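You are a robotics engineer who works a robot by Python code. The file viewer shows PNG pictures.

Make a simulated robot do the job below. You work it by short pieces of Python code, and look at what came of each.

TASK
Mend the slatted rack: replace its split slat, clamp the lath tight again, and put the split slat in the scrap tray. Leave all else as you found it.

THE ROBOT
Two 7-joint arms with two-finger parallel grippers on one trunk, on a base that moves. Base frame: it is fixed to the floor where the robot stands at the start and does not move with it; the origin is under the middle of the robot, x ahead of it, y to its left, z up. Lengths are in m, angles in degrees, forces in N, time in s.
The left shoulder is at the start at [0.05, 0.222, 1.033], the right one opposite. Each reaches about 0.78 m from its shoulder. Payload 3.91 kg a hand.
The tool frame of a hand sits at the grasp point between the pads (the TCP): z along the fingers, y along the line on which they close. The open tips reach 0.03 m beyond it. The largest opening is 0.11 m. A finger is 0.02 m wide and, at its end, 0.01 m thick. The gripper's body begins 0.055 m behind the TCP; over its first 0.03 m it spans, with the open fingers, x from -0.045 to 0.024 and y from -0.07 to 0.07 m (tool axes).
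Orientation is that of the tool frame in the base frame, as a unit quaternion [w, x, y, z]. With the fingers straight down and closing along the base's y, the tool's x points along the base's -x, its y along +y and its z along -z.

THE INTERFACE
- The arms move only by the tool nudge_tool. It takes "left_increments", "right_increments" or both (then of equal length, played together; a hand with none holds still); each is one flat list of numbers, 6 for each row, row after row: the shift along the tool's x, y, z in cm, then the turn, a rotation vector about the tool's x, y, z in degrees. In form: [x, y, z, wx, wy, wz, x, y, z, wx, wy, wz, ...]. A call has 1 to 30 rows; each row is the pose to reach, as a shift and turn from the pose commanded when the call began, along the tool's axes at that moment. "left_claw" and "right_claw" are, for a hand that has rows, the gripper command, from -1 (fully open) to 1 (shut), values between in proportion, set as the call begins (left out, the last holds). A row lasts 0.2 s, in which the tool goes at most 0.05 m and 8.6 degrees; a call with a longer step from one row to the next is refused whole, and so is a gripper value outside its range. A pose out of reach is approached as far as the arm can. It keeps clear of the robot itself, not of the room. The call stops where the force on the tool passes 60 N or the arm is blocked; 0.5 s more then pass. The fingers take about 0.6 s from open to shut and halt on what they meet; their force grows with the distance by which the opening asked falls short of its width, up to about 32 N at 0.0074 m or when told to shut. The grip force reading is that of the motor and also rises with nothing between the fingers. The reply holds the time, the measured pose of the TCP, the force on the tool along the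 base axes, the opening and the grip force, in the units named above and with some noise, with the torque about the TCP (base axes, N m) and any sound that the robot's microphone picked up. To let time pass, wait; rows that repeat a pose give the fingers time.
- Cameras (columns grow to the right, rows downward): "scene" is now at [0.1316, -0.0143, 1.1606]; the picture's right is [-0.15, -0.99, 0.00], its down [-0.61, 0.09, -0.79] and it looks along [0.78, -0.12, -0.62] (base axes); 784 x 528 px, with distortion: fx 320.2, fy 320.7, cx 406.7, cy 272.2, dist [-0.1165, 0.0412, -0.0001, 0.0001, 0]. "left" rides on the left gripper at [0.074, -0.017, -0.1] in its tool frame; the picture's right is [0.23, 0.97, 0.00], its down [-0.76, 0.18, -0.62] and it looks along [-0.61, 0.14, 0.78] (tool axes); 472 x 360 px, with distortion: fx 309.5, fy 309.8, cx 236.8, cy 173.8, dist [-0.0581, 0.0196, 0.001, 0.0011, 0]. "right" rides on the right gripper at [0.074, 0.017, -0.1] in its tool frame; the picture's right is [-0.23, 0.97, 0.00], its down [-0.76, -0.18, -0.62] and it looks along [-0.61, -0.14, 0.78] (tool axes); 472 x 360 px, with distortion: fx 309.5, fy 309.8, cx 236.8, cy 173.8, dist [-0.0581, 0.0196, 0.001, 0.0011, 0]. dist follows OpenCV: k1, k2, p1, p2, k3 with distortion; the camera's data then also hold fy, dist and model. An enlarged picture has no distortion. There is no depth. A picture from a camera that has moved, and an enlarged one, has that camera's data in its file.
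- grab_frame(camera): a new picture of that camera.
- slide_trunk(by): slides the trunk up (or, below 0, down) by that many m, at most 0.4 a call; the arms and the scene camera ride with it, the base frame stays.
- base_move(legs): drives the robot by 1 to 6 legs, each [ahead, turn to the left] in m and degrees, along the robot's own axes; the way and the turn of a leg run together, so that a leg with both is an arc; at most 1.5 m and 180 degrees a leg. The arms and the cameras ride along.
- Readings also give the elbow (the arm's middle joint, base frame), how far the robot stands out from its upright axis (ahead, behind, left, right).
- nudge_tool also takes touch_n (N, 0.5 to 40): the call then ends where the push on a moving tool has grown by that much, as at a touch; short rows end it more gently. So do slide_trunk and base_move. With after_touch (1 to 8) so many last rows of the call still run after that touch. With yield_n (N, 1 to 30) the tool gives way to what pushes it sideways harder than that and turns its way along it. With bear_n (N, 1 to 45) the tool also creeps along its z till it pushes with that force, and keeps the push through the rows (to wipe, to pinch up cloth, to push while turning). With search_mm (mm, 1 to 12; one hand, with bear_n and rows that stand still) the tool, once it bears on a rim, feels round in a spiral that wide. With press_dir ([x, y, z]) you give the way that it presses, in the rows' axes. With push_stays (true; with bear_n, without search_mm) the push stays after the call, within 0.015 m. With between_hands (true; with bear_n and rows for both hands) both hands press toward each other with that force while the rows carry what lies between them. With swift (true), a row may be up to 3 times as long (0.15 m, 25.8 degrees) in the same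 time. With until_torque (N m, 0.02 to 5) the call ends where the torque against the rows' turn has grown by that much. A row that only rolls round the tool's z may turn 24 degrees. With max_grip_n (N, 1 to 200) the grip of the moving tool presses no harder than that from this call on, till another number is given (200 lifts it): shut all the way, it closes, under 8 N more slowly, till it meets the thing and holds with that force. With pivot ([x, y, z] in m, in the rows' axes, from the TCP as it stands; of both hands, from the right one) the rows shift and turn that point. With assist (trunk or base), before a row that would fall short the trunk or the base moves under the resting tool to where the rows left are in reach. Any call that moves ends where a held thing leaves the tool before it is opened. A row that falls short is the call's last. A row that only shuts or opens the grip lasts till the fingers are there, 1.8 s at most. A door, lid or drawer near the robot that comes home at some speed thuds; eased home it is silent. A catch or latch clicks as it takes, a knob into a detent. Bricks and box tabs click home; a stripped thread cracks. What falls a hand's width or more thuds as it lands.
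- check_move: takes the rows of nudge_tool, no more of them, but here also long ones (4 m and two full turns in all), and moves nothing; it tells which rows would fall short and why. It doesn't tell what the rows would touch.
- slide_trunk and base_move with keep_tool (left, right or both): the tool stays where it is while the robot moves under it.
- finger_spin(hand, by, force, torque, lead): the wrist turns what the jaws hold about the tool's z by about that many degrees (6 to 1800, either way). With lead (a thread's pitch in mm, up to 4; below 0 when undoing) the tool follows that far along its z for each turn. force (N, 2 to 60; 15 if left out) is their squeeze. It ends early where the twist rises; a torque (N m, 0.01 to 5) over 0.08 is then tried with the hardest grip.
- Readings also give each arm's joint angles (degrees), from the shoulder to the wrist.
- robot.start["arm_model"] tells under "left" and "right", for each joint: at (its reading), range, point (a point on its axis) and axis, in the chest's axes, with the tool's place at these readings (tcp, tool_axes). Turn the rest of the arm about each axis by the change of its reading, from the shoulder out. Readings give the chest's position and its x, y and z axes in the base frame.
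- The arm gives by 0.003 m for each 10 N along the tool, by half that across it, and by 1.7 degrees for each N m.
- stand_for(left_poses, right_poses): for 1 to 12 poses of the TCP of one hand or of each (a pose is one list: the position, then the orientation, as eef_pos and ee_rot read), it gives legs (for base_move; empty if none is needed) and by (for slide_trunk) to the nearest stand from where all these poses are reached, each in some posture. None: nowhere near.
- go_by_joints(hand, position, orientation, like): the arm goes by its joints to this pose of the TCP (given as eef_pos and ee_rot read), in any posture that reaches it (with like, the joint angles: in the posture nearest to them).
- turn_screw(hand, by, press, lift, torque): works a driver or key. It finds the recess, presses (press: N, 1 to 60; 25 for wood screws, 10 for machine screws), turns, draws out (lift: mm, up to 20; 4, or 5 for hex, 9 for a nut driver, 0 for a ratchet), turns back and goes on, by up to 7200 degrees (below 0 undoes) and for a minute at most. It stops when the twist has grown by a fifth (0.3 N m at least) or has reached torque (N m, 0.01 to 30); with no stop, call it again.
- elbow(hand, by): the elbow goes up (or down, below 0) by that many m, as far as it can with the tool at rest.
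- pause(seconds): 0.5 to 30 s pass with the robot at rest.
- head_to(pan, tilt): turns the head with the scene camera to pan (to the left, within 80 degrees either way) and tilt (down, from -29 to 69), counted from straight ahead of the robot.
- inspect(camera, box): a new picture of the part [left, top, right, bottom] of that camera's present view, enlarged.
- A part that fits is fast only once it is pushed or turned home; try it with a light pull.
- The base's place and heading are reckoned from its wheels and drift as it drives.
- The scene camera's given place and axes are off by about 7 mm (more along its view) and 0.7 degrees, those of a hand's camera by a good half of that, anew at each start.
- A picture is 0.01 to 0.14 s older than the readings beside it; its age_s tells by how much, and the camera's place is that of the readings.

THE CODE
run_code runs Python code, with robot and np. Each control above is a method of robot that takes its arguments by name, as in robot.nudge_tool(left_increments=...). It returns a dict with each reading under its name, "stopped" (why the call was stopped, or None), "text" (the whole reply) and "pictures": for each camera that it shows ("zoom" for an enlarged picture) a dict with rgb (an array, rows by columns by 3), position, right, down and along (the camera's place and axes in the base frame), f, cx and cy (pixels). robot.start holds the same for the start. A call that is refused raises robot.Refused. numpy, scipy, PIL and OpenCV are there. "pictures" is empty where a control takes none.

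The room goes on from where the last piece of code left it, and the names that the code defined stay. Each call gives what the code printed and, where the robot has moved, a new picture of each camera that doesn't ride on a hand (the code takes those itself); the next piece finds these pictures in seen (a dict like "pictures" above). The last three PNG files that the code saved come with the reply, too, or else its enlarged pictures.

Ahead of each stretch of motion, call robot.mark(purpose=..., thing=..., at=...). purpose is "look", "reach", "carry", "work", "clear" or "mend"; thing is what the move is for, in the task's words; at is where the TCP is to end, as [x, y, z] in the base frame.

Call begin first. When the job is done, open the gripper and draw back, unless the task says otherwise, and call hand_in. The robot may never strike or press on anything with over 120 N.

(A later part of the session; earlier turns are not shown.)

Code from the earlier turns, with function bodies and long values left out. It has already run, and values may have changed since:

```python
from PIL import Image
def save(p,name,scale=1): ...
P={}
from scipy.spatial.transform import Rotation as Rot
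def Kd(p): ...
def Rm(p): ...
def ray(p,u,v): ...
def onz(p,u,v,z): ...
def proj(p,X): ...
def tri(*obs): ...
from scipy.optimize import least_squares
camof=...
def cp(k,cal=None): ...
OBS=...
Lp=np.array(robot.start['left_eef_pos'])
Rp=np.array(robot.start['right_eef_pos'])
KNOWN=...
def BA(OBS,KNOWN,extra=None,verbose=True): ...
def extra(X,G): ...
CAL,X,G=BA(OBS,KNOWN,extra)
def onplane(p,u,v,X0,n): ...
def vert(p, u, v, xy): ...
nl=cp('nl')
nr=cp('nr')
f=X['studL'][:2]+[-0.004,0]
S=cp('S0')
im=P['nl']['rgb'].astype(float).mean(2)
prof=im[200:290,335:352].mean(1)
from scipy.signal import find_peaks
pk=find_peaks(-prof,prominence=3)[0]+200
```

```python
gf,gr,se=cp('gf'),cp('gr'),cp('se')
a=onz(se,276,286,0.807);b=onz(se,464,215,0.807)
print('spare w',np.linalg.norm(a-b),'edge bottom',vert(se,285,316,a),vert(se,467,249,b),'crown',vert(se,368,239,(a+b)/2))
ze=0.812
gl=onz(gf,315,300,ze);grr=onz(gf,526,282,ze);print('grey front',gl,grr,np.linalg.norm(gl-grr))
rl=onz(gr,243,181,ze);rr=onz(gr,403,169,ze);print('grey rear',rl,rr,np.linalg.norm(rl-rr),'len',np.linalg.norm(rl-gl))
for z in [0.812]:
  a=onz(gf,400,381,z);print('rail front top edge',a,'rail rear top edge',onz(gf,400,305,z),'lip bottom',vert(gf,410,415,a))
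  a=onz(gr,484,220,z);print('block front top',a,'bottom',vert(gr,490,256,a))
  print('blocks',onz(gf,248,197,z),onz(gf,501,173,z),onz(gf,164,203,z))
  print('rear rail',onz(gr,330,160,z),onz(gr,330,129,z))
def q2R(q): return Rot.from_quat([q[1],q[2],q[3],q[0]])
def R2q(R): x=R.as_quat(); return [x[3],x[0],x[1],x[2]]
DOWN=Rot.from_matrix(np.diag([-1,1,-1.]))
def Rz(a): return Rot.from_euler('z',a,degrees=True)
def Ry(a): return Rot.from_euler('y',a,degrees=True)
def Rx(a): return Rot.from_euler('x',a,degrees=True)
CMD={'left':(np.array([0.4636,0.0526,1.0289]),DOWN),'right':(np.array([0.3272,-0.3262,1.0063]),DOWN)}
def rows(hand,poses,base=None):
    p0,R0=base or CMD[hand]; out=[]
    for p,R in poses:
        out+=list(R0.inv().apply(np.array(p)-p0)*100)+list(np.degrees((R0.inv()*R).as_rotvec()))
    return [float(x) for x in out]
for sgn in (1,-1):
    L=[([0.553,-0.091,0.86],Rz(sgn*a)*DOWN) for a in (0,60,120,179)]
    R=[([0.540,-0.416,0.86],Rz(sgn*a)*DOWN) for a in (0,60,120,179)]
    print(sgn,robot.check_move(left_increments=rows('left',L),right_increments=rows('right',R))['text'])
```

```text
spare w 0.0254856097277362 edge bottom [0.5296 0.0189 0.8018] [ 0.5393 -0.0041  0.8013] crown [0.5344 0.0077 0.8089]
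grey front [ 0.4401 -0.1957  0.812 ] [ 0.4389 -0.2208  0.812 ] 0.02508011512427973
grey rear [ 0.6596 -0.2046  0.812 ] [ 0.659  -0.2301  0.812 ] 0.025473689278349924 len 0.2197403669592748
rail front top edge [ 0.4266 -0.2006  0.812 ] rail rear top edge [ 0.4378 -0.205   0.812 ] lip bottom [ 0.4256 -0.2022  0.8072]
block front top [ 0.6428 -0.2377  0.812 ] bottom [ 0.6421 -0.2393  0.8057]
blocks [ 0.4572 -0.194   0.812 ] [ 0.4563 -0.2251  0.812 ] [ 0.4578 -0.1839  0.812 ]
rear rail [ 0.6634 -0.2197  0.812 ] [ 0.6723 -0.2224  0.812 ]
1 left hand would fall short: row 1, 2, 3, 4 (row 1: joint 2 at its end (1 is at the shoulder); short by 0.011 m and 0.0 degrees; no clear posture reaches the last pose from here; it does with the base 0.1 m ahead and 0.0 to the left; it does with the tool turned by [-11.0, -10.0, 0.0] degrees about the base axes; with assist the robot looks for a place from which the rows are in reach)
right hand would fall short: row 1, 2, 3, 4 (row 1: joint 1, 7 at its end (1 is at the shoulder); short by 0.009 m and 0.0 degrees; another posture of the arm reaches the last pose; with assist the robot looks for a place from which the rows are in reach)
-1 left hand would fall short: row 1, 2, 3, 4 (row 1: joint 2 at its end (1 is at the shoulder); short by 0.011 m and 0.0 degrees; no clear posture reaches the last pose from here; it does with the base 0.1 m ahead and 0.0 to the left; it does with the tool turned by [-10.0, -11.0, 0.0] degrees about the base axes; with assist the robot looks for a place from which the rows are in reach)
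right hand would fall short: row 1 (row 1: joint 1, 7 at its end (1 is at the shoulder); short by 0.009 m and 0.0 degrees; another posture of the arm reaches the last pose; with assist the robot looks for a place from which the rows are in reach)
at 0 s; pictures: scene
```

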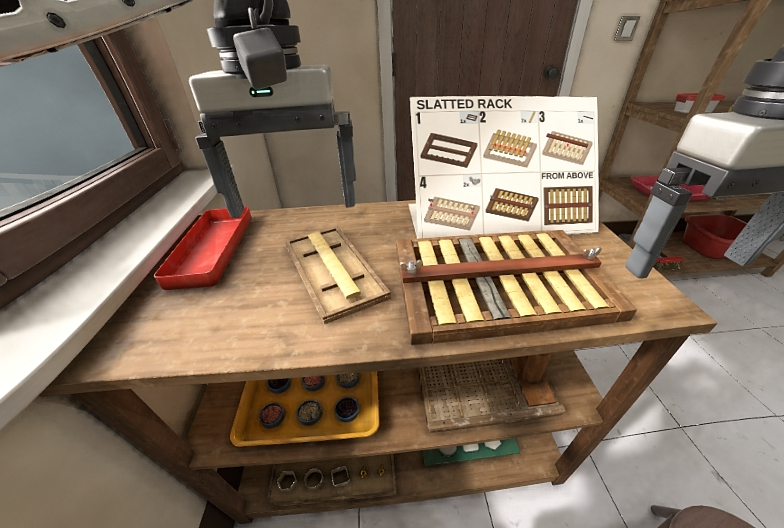

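```python
AM=robot.start['arm_model']
def fk(hand,q,full=False):
    m=AM[hand]; R=np.eye(3); t=np.zeros(3); pts=[];axs=[]
    for i in range(7):
        a=np.array(m['axis'][i]); a=a/np.linalg.norm(a); p=np.array(m['point'][i])
        pts.append(R@p+t); axs.append(R@a)
        Ri=Rot.from_rotvec(a*np.radians(q[i]-m['at'][i])).as_matrix()
        t=R@(p-Ri@p)+t; R=R@Ri
    T=R@np.array(m['tcp'])+t; O=R@np.array(m['tool_axes']).T
    return (T,O,np.array(pts),np.array(axs)) if full else (T,O)
def ik(hand,p,R,q0,chest=(0,0,1.0328,0),w=0.02):
    m=AM[hand]; lo,hi=np.array(m['range']).T
    C=Rz(chest[3]); pc=C.inv().apply(np.array(p)-chest[:3]); Rc=(C.inv()*R).as_matrix()
    q=np.clip(np.array(q0,float),lo+2,hi-2)
    for it in range(80):
        T,O,pts,axs=fk(hand,q,True)
        e=np.r_[pc-T,0.3*Rot.from_matrix(Rc@O.T).as_rotvec()]
        J=np.vstack([np.cross(axs,T-pts).T,0.3*axs.T])
        mid=(lo+hi)/2;hw=(hi-lo)/2; u=(q-mid)/hw
        Ji=J.T@np.linalg.inv(J@J.T+1e-4*np.eye(6))
        dq=Ji@e+(np.eye(7)-np.linalg.pinv(J)@J)@(-0.15*u**5)
        dq=np.degrees(dq); s=np.abs(dq).max()
        if s>12: dq*=12/s
        q=np.clip(q+dq,lo+1,hi-1)
    T,O,pts,axs=fk(hand,q,True)
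    err=np.linalg.norm(pc-T)+0.3*np.linalg.norm(Rot.from_matrix(Rc@O.T).as_rotvec())
    return q,err,C.apply(pts[3])+chest[:3]
S=cp('S0')
print('table edge',[onz(S,u,v,0.79) for u,v in [(717,323),(400,358),(100,386),(45,391)]])
YAW=-2.3
Lposes={'nut':([0.553,-0.091,0.86],DOWN),'slat':([0.475,-0.21,0.838],Rz(YAW)*DOWN),'out':([0.34,-0.205,0.85],Rz(YAW)*DOWN),'spare':([0.567,0.02,0.83],Rz(21)*DOWN),'tray':([0.68,0.305,0.84],DOWN)}
Rposes={'nut':([0.540,-0.416,0.86],DOWN),'lath':([0.544,-0.33,0.845],Rz(90)*DOWN)}
for ch in [(0,0,1.033,0),(0.05,-0.005,1.033,-12),(0.05,-0.005,1.033,-18),(0.08,-0.01,1.033,-18),(0.05,-0.005,1.13,-18),(0.05,-0.005,0.95,-18)]:
    print(ch)
    for h,PP in (('left',Lposes),('right',Rposes)):
        for n,(p,R) in PP.items():
            q,e,el=ik(h,p,R,AM[h]['at'],np.array(ch)); print('  ',h,n,q.round(0),round(e,4),el.round(2))
print(robot.stand_for(left_poses=[list(p)+R2q(R) for p,R in Lposes.values()],right_poses=[list(p)+R2q(R) for p,R in Rposes.values()]))
```

```text
table edge [array([ 0.386 , -0.5657,  0.79  ]), array([ 0.4105, -0.0517,  0.79  ]), array([0.4187, 0.3566, 0.79  ]), array([0.4223, 0.4242, 0.79  ])]
(0, 0, 1.033, 0)
   left nut [  92.  -22.  -89.    6.  -90.   91. -145.] 0.1049 [0.32 0.09 1.04]
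   left slat [  90.  -22.  -91.   15.  -89.   89. -129.] 0.2561 [0.32 0.09 1.03]
   left out [ 97. -22. -96.  65. -81.  85. -94.] 0.0314 [0.32 0.09 1.06]
   left spare [  91.    1.  -96.   46.  -85.   86. -115.] 0.0 [0.35 0.21 1.04]
   left tray [  90.   17.  -89.   19.  -91.   86. -170.] 0.083 [0.34 0.29 1.03]
   right nut [ -65.  135.   44.   60.  -60.   76. -171.] 0.029 [ 0.26 -0.42  1.11]
   right lath [ -65.  133.   71.   67.  -69.   84. -171.] 0.5554 [ 0.25 -0.43  1.12]
(0.05, -0.005, 1.033, -12)
   left nut [  98.   10.  -99.   70.  -80.   85. -109.] 0.0 [0.44 0.17 1.07]
   left slat [  94.  -10.  -98.   60.  -82.   85. -101.] 0.0 [0.41 0.07 1.05]
   left out [101. -10. -98.  87. -79.  81. -74.] 0.0 [0.41 0.07 1.08]
   left spare [ 95.  30. -99.  85. -85.  84. -93.] 0.0 [0.43 0.27 1.05]
   left tray [  91.   48.  -93.   52.  -88.   89. -165.] 0.0 [0.4  0.36 1.04]
   right nut [ -65.  146.   49.   63.  -60.   75. -171.] 0.0505 [ 0.25 -0.43  1.13]
   right lath [ -65.  142.   76.   73.  -70.   82. -171.] 0.558 [ 0.24 -0.44  1.13]
(0.05, -0.005, 1.033, -18)
   left nut [  98.   20. -100.   78.  -81.   85. -105.] 0.0 [0.46 0.18 1.07]
   left slat [ 95.  -1. -99.  69. -82.  84. -95.] 0.0 [0.44 0.08 1.06]
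   left out [101.  -4. -99.  93. -79.  80. -70.] 0.0 [0.43 0.06 1.09]
   left spare [ 94.  40. -98.  92. -87.  84. -89.] 0.0 [0.45 0.28 1.05]
   left tray [  91.   60.  -92.   60.  -89.   89. -162.] 0.0 [0.4  0.38 1.03]
   right nut [ -65.  146.   54.   56.  -60.   77. -171.] 0.175 [ 0.21 -0.45  1.13]
   right lath [ -65.  146.   81.   66.  -69.   85. -171.] 0.6371 [ 0.21 -0.45  1.14]
(0.08, -0.01, 1.033, -18)
   left nut [  99.   22. -100.   87.  -81.   84.  -98.] 0.0 [0.49 0.19 1.08]
   left slat [ 96.   0. -99.  77. -82.  82. -89.] 0.0 [0.47 0.08 1.06]
   left out [102.  -5. -99.  97. -79.  79. -64.] 0.0 [0.46 0.05 1.09]
   left spare [ 95.  43. -98. 100. -88.  84. -84.] 0.0 [0.47 0.29 1.05]
   left tray [  90.   67.  -91.   72.  -90.   89. -157.] 0.0 [0.41 0.4  1.03]
   right nut [ -65.  146.   52.   67.  -61.   74. -171.] 0.0772 [ 0.24 -0.46  1.13]
   right lath [ -65.  146.   77.   76.  -71.   81. -171.] 0.5524 [ 0.24 -0.45  1.14]
(0.05, -0.005, 1.13, -18)
   left nut [  86.   19.  -99.   76.  -92.   79. -104.] 0.0 [0.46 0.18 1.1 ]
   left slat [ 82.  -2. -99.  65. -94.  79. -96.] 0.0 [0.44 0.07 1.09]
   left out [  85.   -4. -102.   90.  -95.   78.  -69.] 0.0 [0.43 0.06 1.1 ]
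   left spare [ 80.  38. -96.  88. -98.  77. -90.] 0.0 [0.45 0.28 1.09]
   left tray [  76.   57.  -88.   56.  -91.   78. -163.] 0.0 [0.4  0.37 1.09]
   right nut [ -65.  146.   47.   59.  -57.   63. -171.] 0.2556 [ 0.21 -0.45  1.23]
   right lath [ -65.  146.   75.   71.  -67.   72. -171.] 0.6987 [ 0.21 -0.45  1.23]
(0.05, -0.005, 0.95, -18)
   left nut [ 109.   19. -101.   75.  -71.   91. -107.] 0.0 [0.45 0.18 1.04]
   left slat [106.  -2. -99.  66. -72.  88. -98.] 0.0 [0.43 0.08 1.03]
   left out [114.  -3. -96.  90. -66.  83. -74.] 0.0 [0.41 0.07 1.07]
   left spare [ 107.   39. -101.   90.  -77.   90.  -91.] 0.0 [0.44 0.28 1.02]
   left tray [ 104.   58.  -97.   58.  -86.   98. -163.] 0.0 [0.4  0.37 0.99]
   right nut [ -65.  146.   62.   51.  -63.   89. -171.] 0.1616 [ 0.21 -0.45  1.05]
   right lath [ -65.  146.   86.   59.  -70.   96. -171.] 0.6189 [ 0.21 -0.45  1.06]
{'stopped': None, 'text': 'legs: [[0.0, -45.0], [0.1061, 0.0], [0.0, 30.0]]\nby: 0.0', 'legs': [[0.0, -45.0], [0.1061, 0.0], [0.0, 30.0]], 'by': 0.0, 'pictures': {}}
at 0 s; pictures: scene
```

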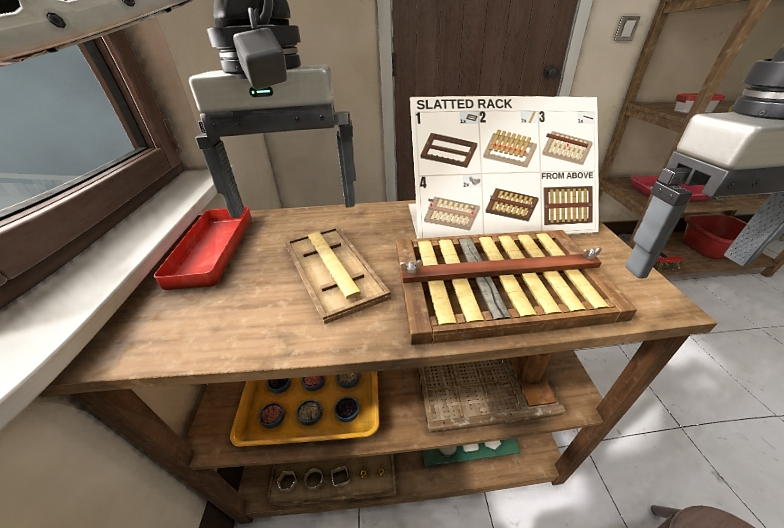

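```python
robot.mark(purpose="look",thing="room between base and table",at=[0.4636,0.0526,1.0289])
r=robot.head_to(pan=-8.8,tilt=52)
print(r['text'])
```

```text
t: 1.2
left_eef_pos: [0.4636, 0.0526, 1.0289]
left_ee_rot: [0.0, -0.001, 1.0, 0.001]
left_ft_force: [-0.2, -0.1, -0.4]
left_torque: [0.02, 0.0, 0.03]
left_gripper_width: 0.1101
left_finger_force: 0.0
left_joint angles: [107.9, 16.6, -80.1, 76.8, -76.0, 108.0, -116.0]
left_elbow: [0.3242, 0.2883, 1.1248]
right_eef_pos: [0.3272, -0.3262, 1.0063]
right_ee_rot: [0.0, 0.001, 1.0, 0.001]
right_ft_force: [0.1, -1.1, -0.3]
right_torque: [0.01, 0.0, 0.0]
right_gripper_width: 0.11
right_finger_force: 0.0
right_joint angles: [-6.7, 117.7, 25.8, 117.5, -57.5, 91.8, -143.9]
right_elbow: [0.0845, -0.4828, 1.1776]
trunk travel left (down, up): [-0.275, 0.207]
robot x, y, heading: [0.0009, 0.0003, 0.1]
stands out: [0.508, 0.293, 0.355, 0.556]
chest position: [0.0008, -0.0009, 1.0328]
chest axes: [[1.0, 0.0, 0.0], [0.0, 1.0, 0.0], [0.0, 0.0, 1.0]]
head pan, tilt: [-8.8, 52.0]
at 1 s; pictures: scene
```

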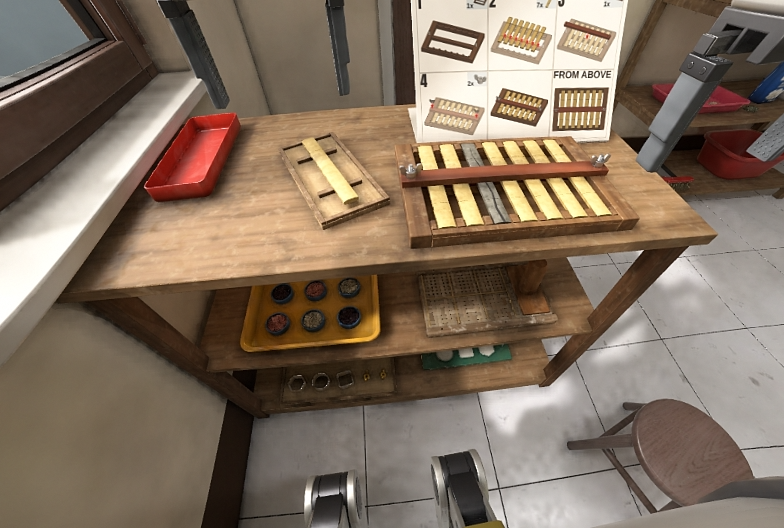

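```python
P['S1']=seen['scene'];camof['S1']='s'
S1=cp('S1');print(S1['position'])
for z in (0.08,0.15): print('wheels',z,onz(S1,330,472,z),onz(S1,458,451,z),onz(S1,478,450,z),onz(S1,305,480,z))
print('legs',onz(S1,265,417,0),onz(S1,545,386,0))
print('shelf edge',onz(S1,400,400,0.12))
print('stool feet',onz(S1,568,444,0.01),onz(S1,624,405,0.01),'seat',onz(S1,632,440,0.45),onz(S1,680,505,0.45))
print('wall',onz(S1,240,520,0),onz(S1,254,420,0))
# sheet plane
zp=dict(P['S0']); 
P['shf']=None
S=cp('S0')
TL,TR,BR=(410.5,97),(597.5,97),(599,232)
BR3=onz(S,*BR,0.79)
def f(x):
    yaw,tilt=x; n=Rz(yaw).apply(Ry(tilt).apply([1,0,0])); 
    a=onplane(S,*TL,BR3,n);b=onplane(S,*TR,BR3,n);c=onplane(S,416,232,BR3,n)
    return [a[2]-b[2],(a-b)@(BR3-b)*3,(a-b)@(c-a)*3]
s=least_squares(f,[-15,15]);yaw,tilt=s.x;n=Rz(yaw).apply(Ry(tilt).apply([1,0,0]))
print(s.x,s.fun,BR3,onplane(S,*TL,BR3,n),onplane(S,*TR,BR3,n),onplane(S,416,232,BR3,n))
del P['shf']
```

```text
[ 0.1241 -0.0198  1.1289]
wheels 0.08 [0.2506 0.1934 0.08  ] [ 0.2501 -0.1853  0.08  ] [ 0.2425 -0.2449  0.08  ] [0.239  0.2659 0.08  ]
wheels 0.15 [0.2422 0.1792 0.15  ] [ 0.2417 -0.1743  0.15  ] [ 0.2346 -0.2298  0.15  ] [0.2314 0.2469 0.15  ]
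legs [0.4573 0.4293 0.    ] [ 0.4112 -0.5582  0.    ]
shelf edge [ 0.4166 -0.0363  0.12  ]
stool feet [ 0.2128 -0.5542  0.01  ] [ 0.2908 -0.8068  0.01  ] seat [ 0.1593 -0.4764  0.45  ] [ 0.0479 -0.5009  0.45  ]
wall [0.1673 0.4781 0.    ] [0.4517 0.4671 0.    ]
[-5.3703 31.3797] [-0.0039 -0.0002  0.002 ] [ 0.6762 -0.5464  0.79  ] [ 0.8689 -0.1413  1.0424] [ 0.8322 -0.5576  1.0463] [ 0.7216 -0.1289  0.8   ]
at 1 s; pictures: none, as the robot has not moved
```

```python
def ikw(hand,p,R,q0,ch):
    best=None
    for j7 in (-120,0,120):
        q=list(q0);q[6]=j7
        r=ik(hand,p,R,q,np.array(ch))
        if best is None or r[1]<best[1]-1e-4: best=r
    return best
for ch in [(0.075,-0.01,1.033,-12),(0.075,-0.04,1.033,-12),(0.075,-0.01,1.033,-16)]:
    print(ch)
    for n,(p,R) in Lposes.items():
        q,e,el=ikw('left',p,R,AM['left']['at'],ch); print('   left',n,q.round(0),round(e,4),el.round(2))
    for q0 in ([-40,130,40,80,-60,85,0],[95,35,-95,75,-80,85,0],[95,35,95,75,80,85,0]):
      for n,(p,R) in {'nut0':([0.540,-0.416,0.86],DOWN),'nut-90':([0.540,-0.416,0.86],Rz(-90)*DOWN),'lath':([0.544,-0.31,0.845],Rx(20)*Rz(90)*DOWN)}.items():
        q,e,el=ikw('right',p,R,q0,ch); print('   right',n,q.round(0),round(e,4),el.round(2))
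```

```text
(0.075, -0.01, 1.033, -12)
   left nut [  99.   13. -100.   78.  -80.   84. -104.] 0.0 [0.47 0.18 1.07]
   left slat [ 95.  -8. -98.  68. -82.  84. -95.] 0.0 [0.44 0.08 1.06]
   left out [101. -11. -98.  92. -79.  80. -70.] 0.0 [0.43 0.06 1.09]
   left spare [ 95.  33. -99.  92. -86.  83. -88.] 0.0 [0.45 0.28 1.05]
   left tray [  92.   55.  -93.   63.  -88.   88. -160.] 0.0 [0.4  0.38 1.04]
   right nut0 [ -64.  142.   47.   73.  -62.   73. -169.] 0.0 [ 0.26 -0.45  1.13]
   right nut-90 [-61. 145.  40.  73. -56.  69. -81.] 0.0 [ 0.27 -0.44  1.14]
   right lath [-64. 146.  43.  76. -37.  62.  96.] 0.0203 [ 0.28 -0.44  1.13]
   right nut0 [  95.   45.  -96.   73.  -86.   89. -164.] 0.0 [ 0.26 -0.48  1.05]
   right nut-90 [ 97.  44. -98.  73. -84.  88. -74.] 0.0 [ 0.26 -0.47  1.06]
   right lath [ 91.  42. -93.  76. -70.  80. 110.] 0.0 [ 0.27 -0.47  1.03]
   right nut0 [107. -22. 116.  73.  69.  77. 125.] 0.0186 [ 0.36 -0.2   1.11]
   right nut-90 [ 112.  -21.  125.   73.   61.   72. -143.] 0.0 [ 0.36 -0.21  1.13]
   right lath [114. -22. 133.  76.  72.  81.  38.] 0.0249 [ 0.36 -0.2   1.13]
(0.075, -0.04, 1.033, -12)
   left nut [  99.   19. -100.   84.  -81.   84. -104.] 0.0 [0.46 0.18 1.08]
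   left slat [ 96.  -2. -99.  76. -81.  82. -93.] 0.0 [0.45 0.08 1.06]
   left out [103.  -6. -99.  99. -79.  78. -67.] 0.0 [0.44 0.06 1.09]
   left spare [ 95.  38. -99.  95. -87.  84. -90.] 0.0 [0.45 0.28 1.05]
   left tray [  91.   56.  -93.   60.  -88.   89. -165.] 0.0 [0.4  0.36 1.04]
   right nut0 [ -64.  144.   48.   76.  -62.   72. -164.] 0.0 [ 0.27 -0.47  1.13]
   right nut-90 [-61. 146.  42.  76. -57.  69. -76.] 0.0038 [ 0.27 -0.47  1.14]
   right lath [-65. 146.  45.  79. -39.  60. 101.] 0.0372 [ 0.28 -0.47  1.13]
   right nut0 [  96.   43.  -96.   76.  -85.   89. -159.] 0.0 [ 0.26 -0.5   1.05]
   right nut-90 [ 97.  43. -98.  76. -84.  88. -69.] 0.0 [ 0.26 -0.5   1.06]
   right lath [ 91.  39. -93.  79. -71.  79. 115.] 0.0 [ 0.28 -0.49  1.04]
   right nut0 [113. -22. 126.  76.  63.  72. 128.] 0.0433 [ 0.36 -0.23  1.13]
   right nut-90 [ 116.  -22.  133.   76.   57.   68. -139.] 0.0113 [ 0.35 -0.23  1.15]
   right lath [118. -22. 140.  79.  69.  77.  40.] 0.0437 [ 0.35 -0.22  1.15]
(0.075, -0.01, 1.033, -16)
   left nut [  99.   19. -100.   83.  -81.   84. -101.] 0.0 [0.48 0.19 1.08]
   left slat [ 96.  -3. -99.  73. -82.  83. -92.] 0.0 [0.46 0.08 1.06]
   left out [102.  -7. -99.  95. -79.  79. -66.] 0.0 [0.45 0.06 1.09]
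   left spare [ 95.  39. -99.  97. -87.  84. -86.] 0.0 [0.47 0.29 1.05]
   left tray [  91.   62.  -92.   68.  -89.   89. -159.] 0.0 [0.4  0.39 1.03]
   right nut0 [ -65.  146.   50.   67.  -61.   74. -171.] 0.0498 [ 0.25 -0.45  1.13]
   right nut-90 [-65. 146.  46.  67. -57.  72. -82.] 0.0503 [ 0.25 -0.45  1.13]
   right lath [-65. 146.  46.  72. -37.  64.  95.] 0.0925 [ 0.25 -0.45  1.13]
   right nut0 [  95.   37.  -96.   67.  -85.   89. -167.] 0.0 [ 0.26 -0.46  1.05]
   right nut-90 [ 96.  37. -98.  67. -83.  88. -77.] 0.0 [ 0.26 -0.46  1.06]
   right lath [ 91.  34. -94.  70. -69.  81. 108.] 0.0 [ 0.27 -0.45  1.04]
   right nut0 [107. -22. 118.  67.  67.  77. 128.] 0.0391 [ 0.35 -0.22  1.11]
   right nut-90 [ 111.  -22.  126.   67.   60.   74. -140.] 0.0097 [ 0.35 -0.22  1.12]
   right lath [113. -22. 136.  71.  70.  81.  41.] 0.0452 [ 0.34 -0.22  1.13]
at 1 s; pictures: none, as the robot has not moved
```

```python
robot.mark(purpose="reach",thing="wing nuts of the lath",at=[0.54,-0.06,1.029])
r=robot.base_move(legs=[[0.076,-13]])
print(r['text'])
P['L1']=robot.grab_frame(camera='left')['pictures']['left'];save(P['L1'],'L1.png',2)
```

```text
t: 2.6
left_eef_pos: [0.5373, -0.0583, 1.0295]
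left_ee_rot: [0.0, 0.11, 0.994, 0.0]
left_ft_force: [0.5, -0.6, 0.0]
left_torque: [0.06, -0.01, 0.0]
left_gripper_width: 0.1101
left_finger_force: 0.1
left_joint angles: [107.9, 16.6, -80.1, 76.9, -76.0, 108.0, -116.0]
left_elbow: [0.456, 0.2017, 1.1257]
right_eef_pos: [0.321, -0.3997, 1.0058]
right_ee_rot: [0.0, 0.111, 0.994, 0.0]
right_ft_force: [1.2, 0.9, -0.5]
right_torque: [0.04, 0.03, -0.02]
right_gripper_width: 0.11
right_finger_force: 0.1
right_joint angles: [-6.7, 117.7, 25.8, 117.5, -57.5, 91.8, -143.9]
right_elbow: [0.0534, -0.4966, 1.1748]
trunk travel left (down, up): [-0.275, 0.207]
robot x, y, heading: [0.0747, -0.0089, -12.6]
stands out: [0.508, 0.293, 0.355, 0.556]
chest position: [0.0741, -0.0075, 1.0319]
chest axes: [[0.9753, -0.221, -0.0002], [0.221, 0.9753, 0.0001], [0.0002, -0.0001, 1.0]]
head pan, tilt: [-8.8, 52.0]
at 3 s; pictures: scene, L1.png
```

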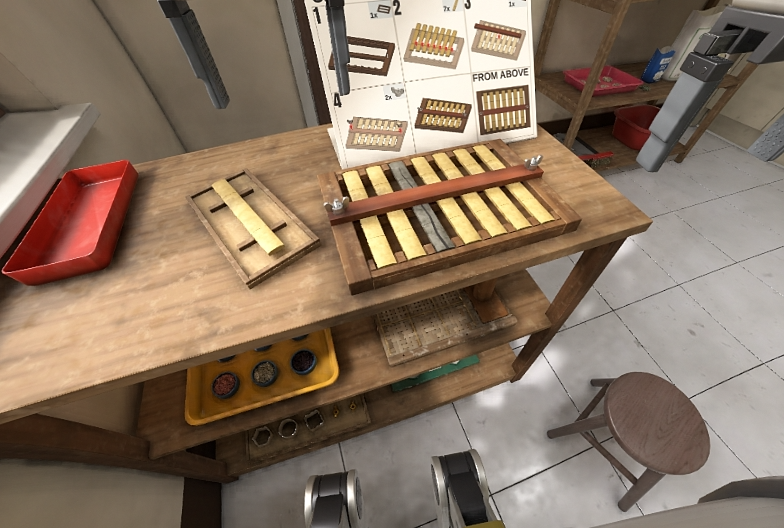

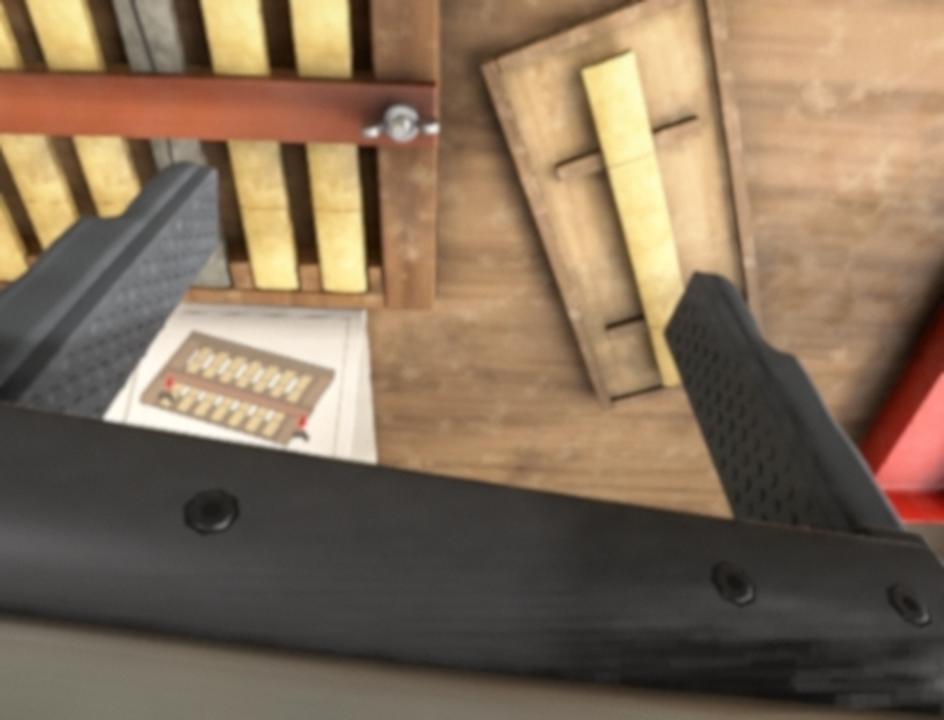

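```python
P['S2']=seen['scene'];camof['S2']='s';camof['L1']='l'
def snap(name,cam,box=None):
    if box is None: P[name]=robot.grab_frame(camera=cam)['pictures'][cam]
    else: P[name]=robot.inspect(camera=cam,box=box)['pictures']['zoom']
    camof[name]=cam[0]; return P[name]
snap('s2a','scene',[310,150,460,300]);snap('s2b','scene',[450,130,600,250]);snap('L1a','left',[130,20,250,165])
print(onz(cp('S2'),337,202,0.847),onz(cp('L1'),201,63,0.847))
CH=np.array([0.0741,-0.0075,1.0319,-12.7])
q1,e,el=ikw('right',[0.54,-0.416,0.93],Rz(-177)*DOWN,[95,35,-95,75,-80,85,0],CH);print(q1,e)
q0=np.array(r['right_joint angles'])
for s in np.linspace(0,1,9):
    T,O,pts,_=fk('right',q0+(q1-q0)*s,True);print(Rz(CH[3]).apply(T)+CH[:3],Rz(CH[3]).apply(O[:,2]),Rz(CH[3]).apply(pts[3])+CH[:3])
```

```text
[ 0.5474 -0.0904  0.847 ] [ 0.5545 -0.0897  0.847 ]
[ 106.6412   41.3414 -101.7805   68.168   -78.2315   94.0216   10.2511] 8.761084149949989e-12
[ 0.322  -0.3976  1.0051] [ 0.0018 -0.0002 -1.    ] [ 0.051  -0.4961  1.1749]
[ 0.3189 -0.4509  0.9953] [ 0.0966  0.133  -0.9864] [ 0.019  -0.5117  1.1297]
[ 0.324  -0.4835  0.9668] [ 0.167   0.267  -0.9491] [ 0.012  -0.5233  1.0787]
[ 0.3454 -0.4921  0.9301] [ 0.1937  0.3852 -0.9023] [ 0.0303 -0.5303  1.0328]
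[ 0.3817 -0.4792  0.8975] [ 0.17    0.4659 -0.8684] [ 0.0695 -0.532   1.0014]
[ 0.4256 -0.453   0.8778] [ 0.1078  0.4841 -0.8684] [ 0.1215 -0.527   0.9915]
[ 0.469  -0.4259  0.8744] [ 0.0368  0.4171 -0.9081] [ 0.1764 -0.5142  1.0056]
[ 0.5077 -0.4108  0.8898] [-0.0069  0.253  -0.9674] [ 0.224  -0.4929  1.0422]
[ 0.54  -0.416  0.93 ] [ 0. -0. -1.] [ 0.2561 -0.4628  1.0957]
at 3 s; pictures: 031_zoom.png, 032_zoom.png, 033_zoom.png
```

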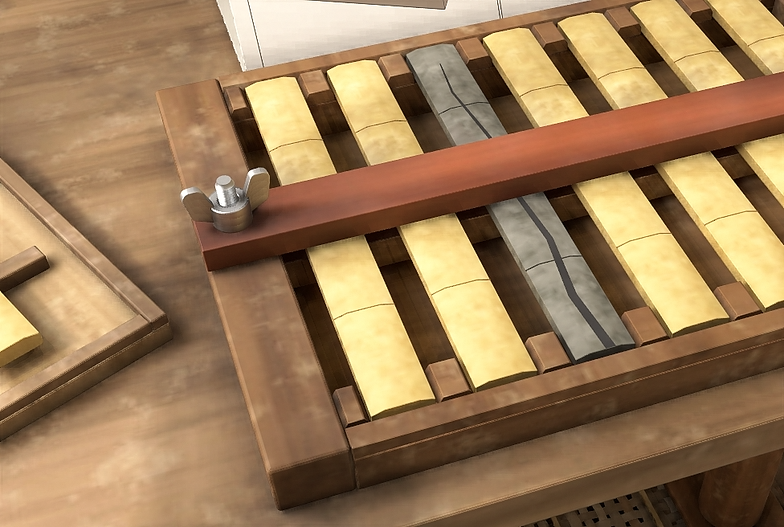

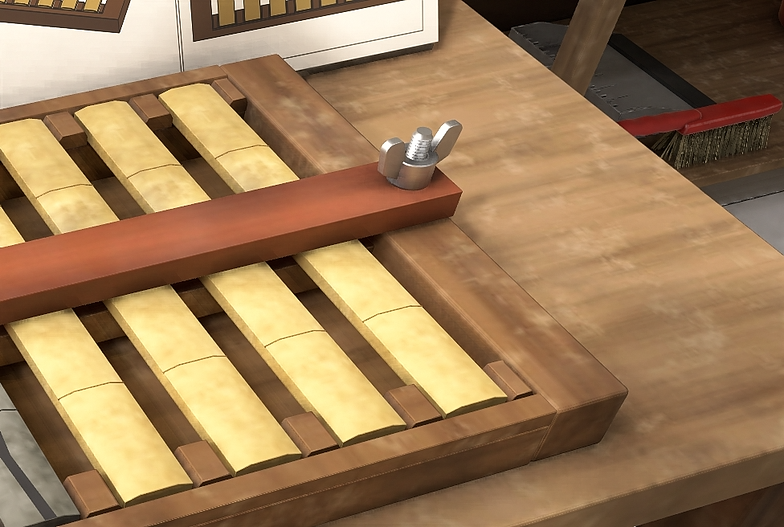

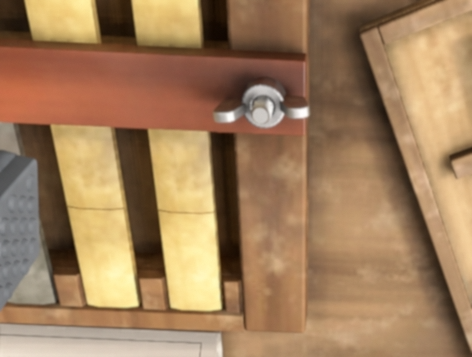

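```python
tgt=[0.538,-0.416,0.985];Rr=Rz(-177)*DOWN
q1,e,el=ikw('right',tgt,Rr,[95,40,-95,75,-80,85,0],CH);print(q1,e)
print(min((Rz(CH[3]).apply(fk('right',q0+(q1-q0)*s)[0])+CH[:3])[2] for s in np.linspace(0,1,30)))
robot.mark(purpose="reach",thing="right wing nut",at=tgt)
r=robot.go_by_joints(hand='right',position=tgt,orientation=[float(x) for x in R2q(Rr)],like=[float(x) for x in q1])
print(r['text'])
snap('R1','right');save(P['R1'],'R1.png',2)
```

```text
[ 113.8131   38.8907 -104.5645   63.919   -73.8138   98.7281    8.2048] 3.8292123426637825e-10
0.8985085779549691
t: 7.1
left_eef_pos: [0.5377, -0.0585, 1.0295]
left_ee_rot: [0.0, 0.11, 0.994, 0.0]
left_ft_force: [-0.6, -0.4, 0.4]
left_torque: [0.01, 0.02, 0.0]
left_gripper_width: 0.1101
left_finger_force: 0.0
left_joint angles: [107.8, 16.7, -80.1, 76.9, -76.1, 108.0, -116.0]
left_elbow: [0.4542, 0.201, 1.1254]
right_eef_pos: [0.5385, -0.4161, 0.9837]
right_ee_rot: [0.0, 1.0, 0.027, -0.001]
right_ft_force: [0.1, -0.4, -0.6]
right_torque: [0.03, -0.05, 0.0]
right_gripper_width: 0.11
right_finger_force: 0.1
right_joint angles: [112.2, 39.0, -101.7, 63.8, -75.7, 99.8, 8.4]
right_elbow: [0.2561, -0.4554, 1.1239]
trunk travel left (down, up): [-0.275, 0.207]
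robot x, y, heading: [0.0751, -0.009, -12.6]
stands out: [0.644, 0.293, 0.355, 0.458]
chest position: [0.0744, -0.0075, 1.032]
chest axes: [[0.9752, -0.2214, -0.0001], [0.2214, 0.9752, 0.0001], [0.0001, -0.0001, 1.0]]
head pan, tilt: [-8.8, 52.0]
at 7 s; pictures: scene, R1.png
```

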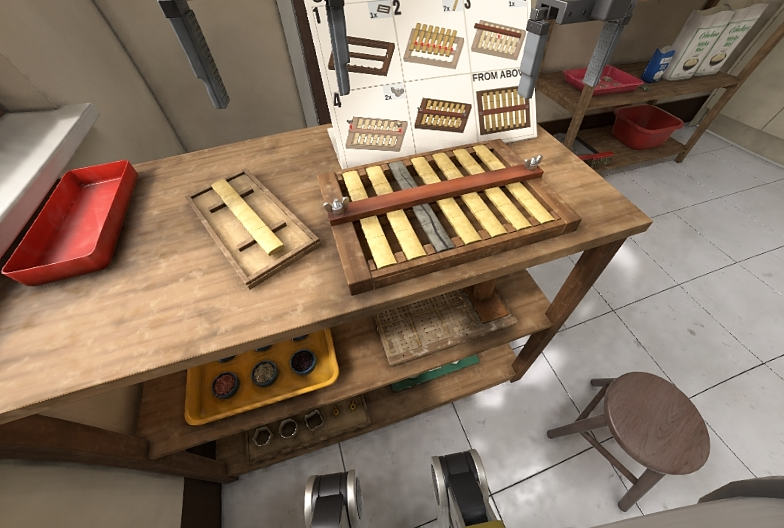

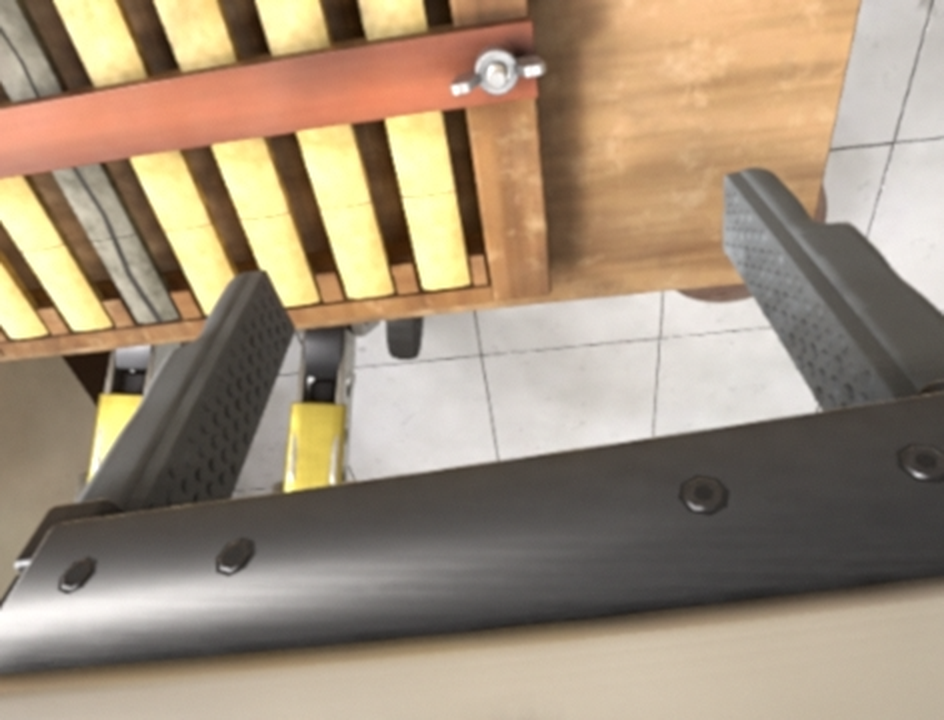

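```python
snap('R1a','right',[170,0,300,165])
from scipy.spatial.transform import Slerp
LAST=r
def meas(h,r=None):
    r=r or LAST; return np.array(r[h+'_eef_pos']),q2R(r[h+'_ee_rot'])
def sync(h): CMD[h]=meas(h)
def yawof(R): 
    x=R.apply([-1,0,0]); return np.degrees(np.arctan2(x[1],x[0]))
def claw(w): return float(np.clip(1-2*w/0.11,-1,1))
def path(h,way,step=0.03,ang=8.0,n=None,ease=False):
    # way: list of (p,R); rows spread evenly over the polyline
    pts=[CMD[h]]+[(np.array(p,float),R) for p,R in way]
    c=[max(np.linalg.norm(b[0]-a[0])/step,np.degrees((a[1].inv()*b[1]).magnitude())/ang,1e-6) for a,b in zip(pts,pts[1:])]
    cum=np.r_[0,np.cumsum(c)]; N=n or int(np.ceil(cum[-1]-1e-6)) or 1
    out=[]
    for i in range(1,N+1):
        u=i/N
        if ease: u=1-(1-u)**1.5
        s=u*cum[-1]; k=min(np.searchsorted(cum,s-1e-9)-1,len(c)-1); k=max(k,0); t=min((s-cum[k])/c[k],1)
        a,b=pts[k],pts[k+1]
        out.append((a[0]+(b[0]-a[0])*t,a[1]*Rot.from_rotvec((a[1].inv()*b[1]).as_rotvec()*t)))
    return out
def brief(r,hands=('left','right')):
    s='t %.1f stopped=%s'%(r['t'],r['stopped'])
    for h in hands:
        p,R=meas(h,r); s+='\n %s p=%s yaw=%.1f z=%s F=%s T=%s w=%.4f g=%.1f j=%s'%(h,p,yawof(R),R.apply([0,0,1]).round(3),r[h+'_ft_force'],r[h+'_torque'],r[h+'_gripper_width'],r[h+'_finger_force'],np.round(r[h+'_joint angles']).astype(int))
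    known={'t','trunk travel left (down, up)','robot x, y, heading','stands out','chest position','chest axes','head pan, tilt'}
    for l in r['text'].split('\n'):
        if not l.startswith(('left_','right_')) and l.split(':')[0] not in known: s+='\n  >> '+l
    print(s)
def go(left=None,right=None,lw=None,rw=None,quiet=False,**kw):
    global LAST
    a={}
    if left is not None: a['left_increments']=rows('left',left)
    if right is not None: a['right_increments']=rows('right',right)
    if lw is not None: a['left_claw']=claw(lw)
    if rw is not None: a['right_claw']=claw(rw)
    r=robot.nudge_tool(**a,**kw); LAST=r
    for h,x in (('left',left),('right',right)):
        if x is not None:
            if r['stopped']: sync(h)
            else: CMD[h]=(np.array(x[-1][0],float),x[-1][1])
    if not quiet: brief(r,[h for h,x in (('left',left),('right',right)) if x is not None])
    return r
def chk(left=None,right=None):
    a={}
    if left is not None: a['left_increments']=rows('left',left)
    if right is not None: a['right_increments']=rows('right',right)
    t=robot.check_move(**a)['text'];print(t);return t
sync('left');CMD['right']=(np.array(tgt),Rr)
print(onz(cp('R1'),249,37,0.847))
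L=path('left',[([0.553,-0.090,0.892],Rz(2)*DOWN)],n=6,ease=True);R=path('right',[([0.540,-0.416,0.892],Rz(-177)*DOWN)],n=6,ease=True)
chk(L,R)
robot.mark(purpose="reach",thing="wing nuts of the lath",at=[0.553,-0.090,0.892])
r=go(L,R,lw=0.052,rw=0.052)
snap('L2','left');snap('R2','right');save(P['L2'],'L2.png',2);save(P['R2'],'R2.png',2)
```

```text
[ 0.555  -0.4278  0.847 ]
every row is in reach
t 8.8 stopped=None
 left p=[ 0.5529 -0.0906  0.8921] yaw=1.7 z=[-0.002 -0.    -1.   ] F=[0.6, -0.2, -0.2] T=[0.02, 0.04, 0.01] w=0.0523 g=0.1 j=[  98   14  -92   78  -82   92 -102]
 right p=[ 0.5397 -0.4163  0.8902] yaw=-177.0 z=[-0.002 -0.002 -1.   ] F=[-0.3, -0.7, 0.1] T=[-0.01, 0.0, -0.01] w=0.0523 g=0.1 j=[ 103   42 -104   70  -79   89   11]
  >> left joints allow a turn about the tool's z of: [70.0, -290.0]
  >> right joints allow a turn about the tool's z of: [160.0, -180.0]
at 9 s; pictures: scene, L2.png, R2.png
```

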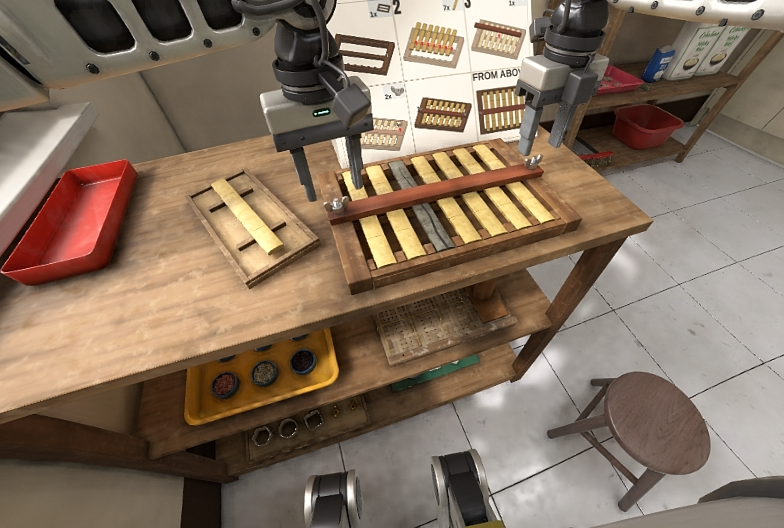

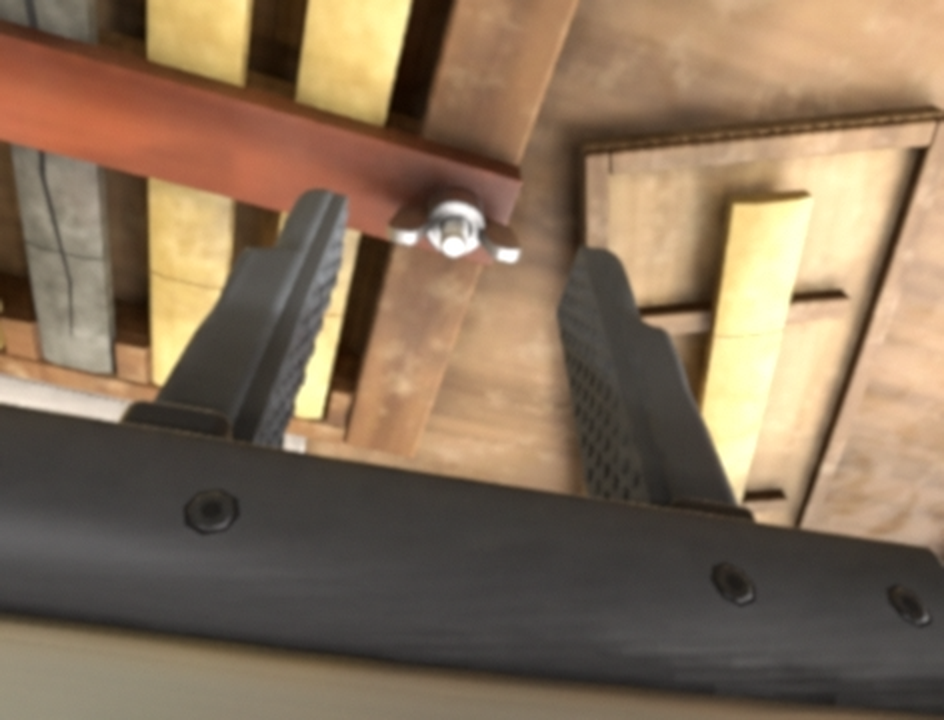

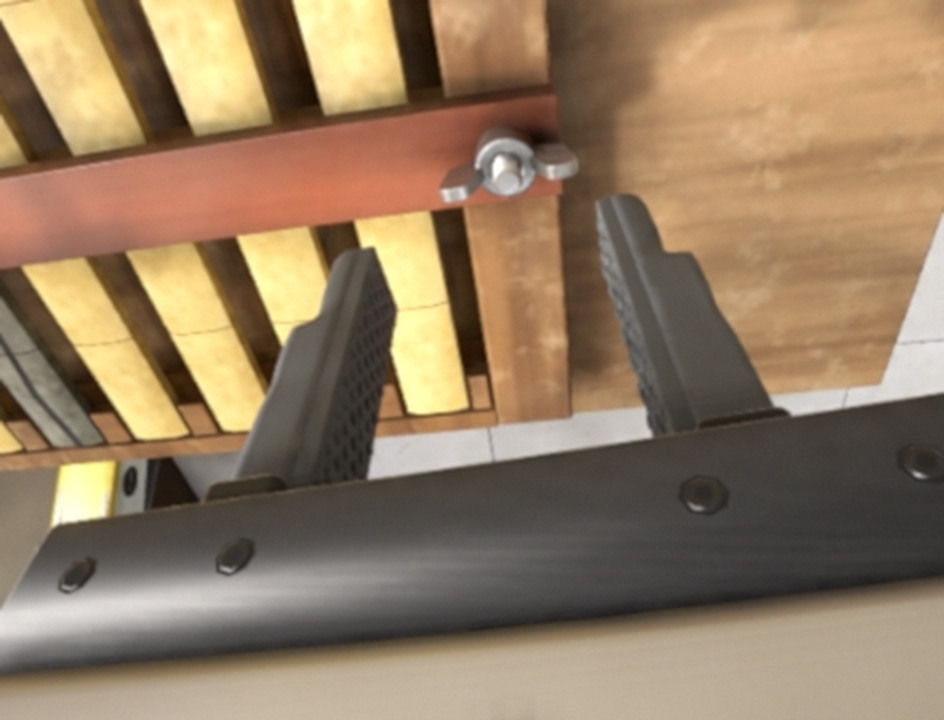

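```python
HOV=LAST
snap('L2a','left',[145,70,315,200]);snap('R2a','right',[160,35,330,165])
save(P['L2a'],'a.png',2);save(P['R2a'],'b.png',2);save(P['R1a'],'c.png',2)
snap('s3l','scene',[290,155,380,230]);snap('s3r','scene',[500,120,590,190])
```

```text
at 9 s; pictures: a.png, b.png, c.png
```

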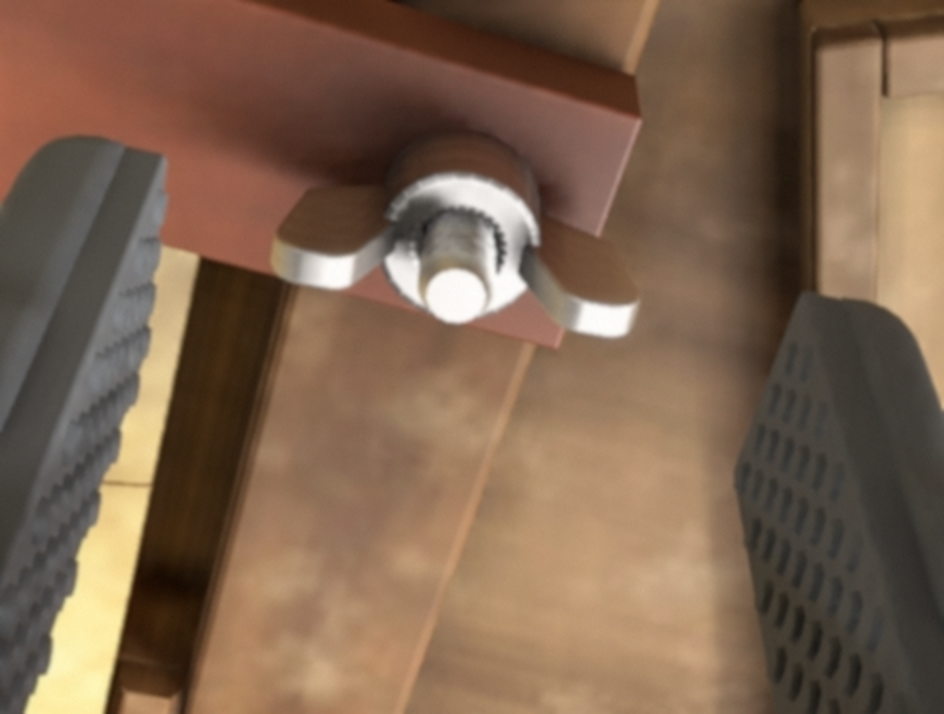

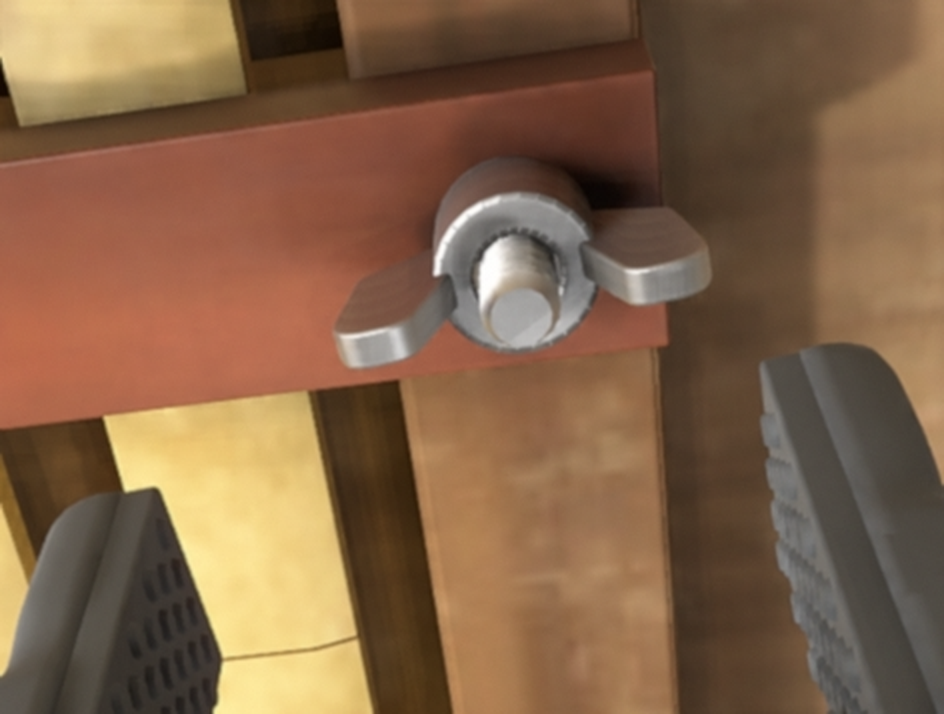

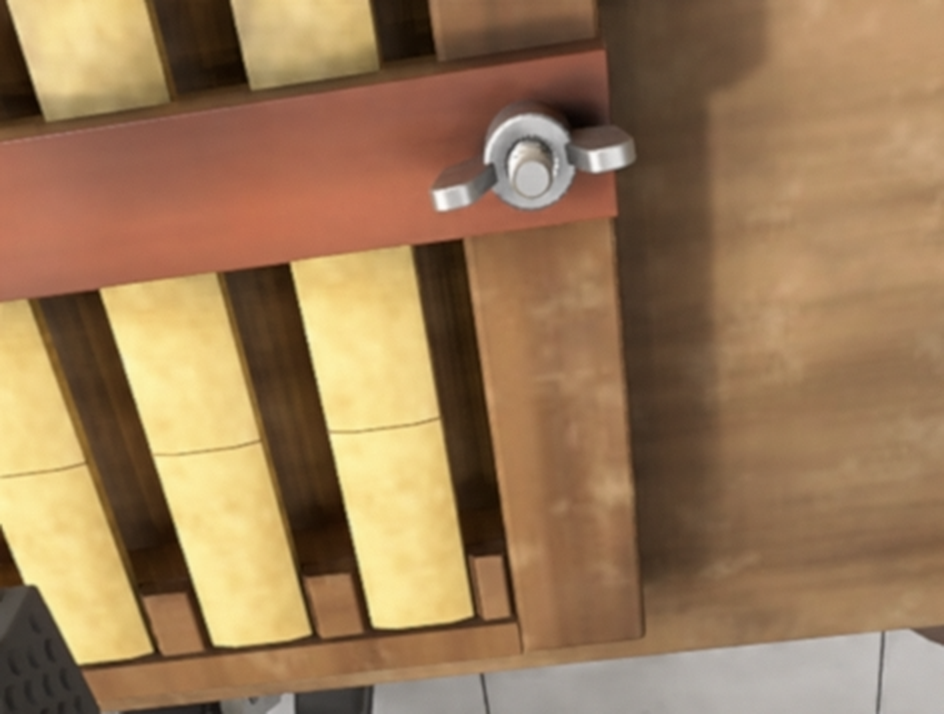

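```python
save(P['s3l'],'a.png');save(P['s3r'],'b.png');save(P['L1a'],'c.png',2)
print([P[k]['rgb'].shape for k in ['s3l','s3r','L1a','L2a','R2a','R1a']])
```

```text
[(527, 784, 3), (527, 784, 3), (357, 472, 3), (357, 472, 3), (357, 472, 3), (357, 472, 3)]
at 9 s; pictures: a.png, b.png, c.png
```

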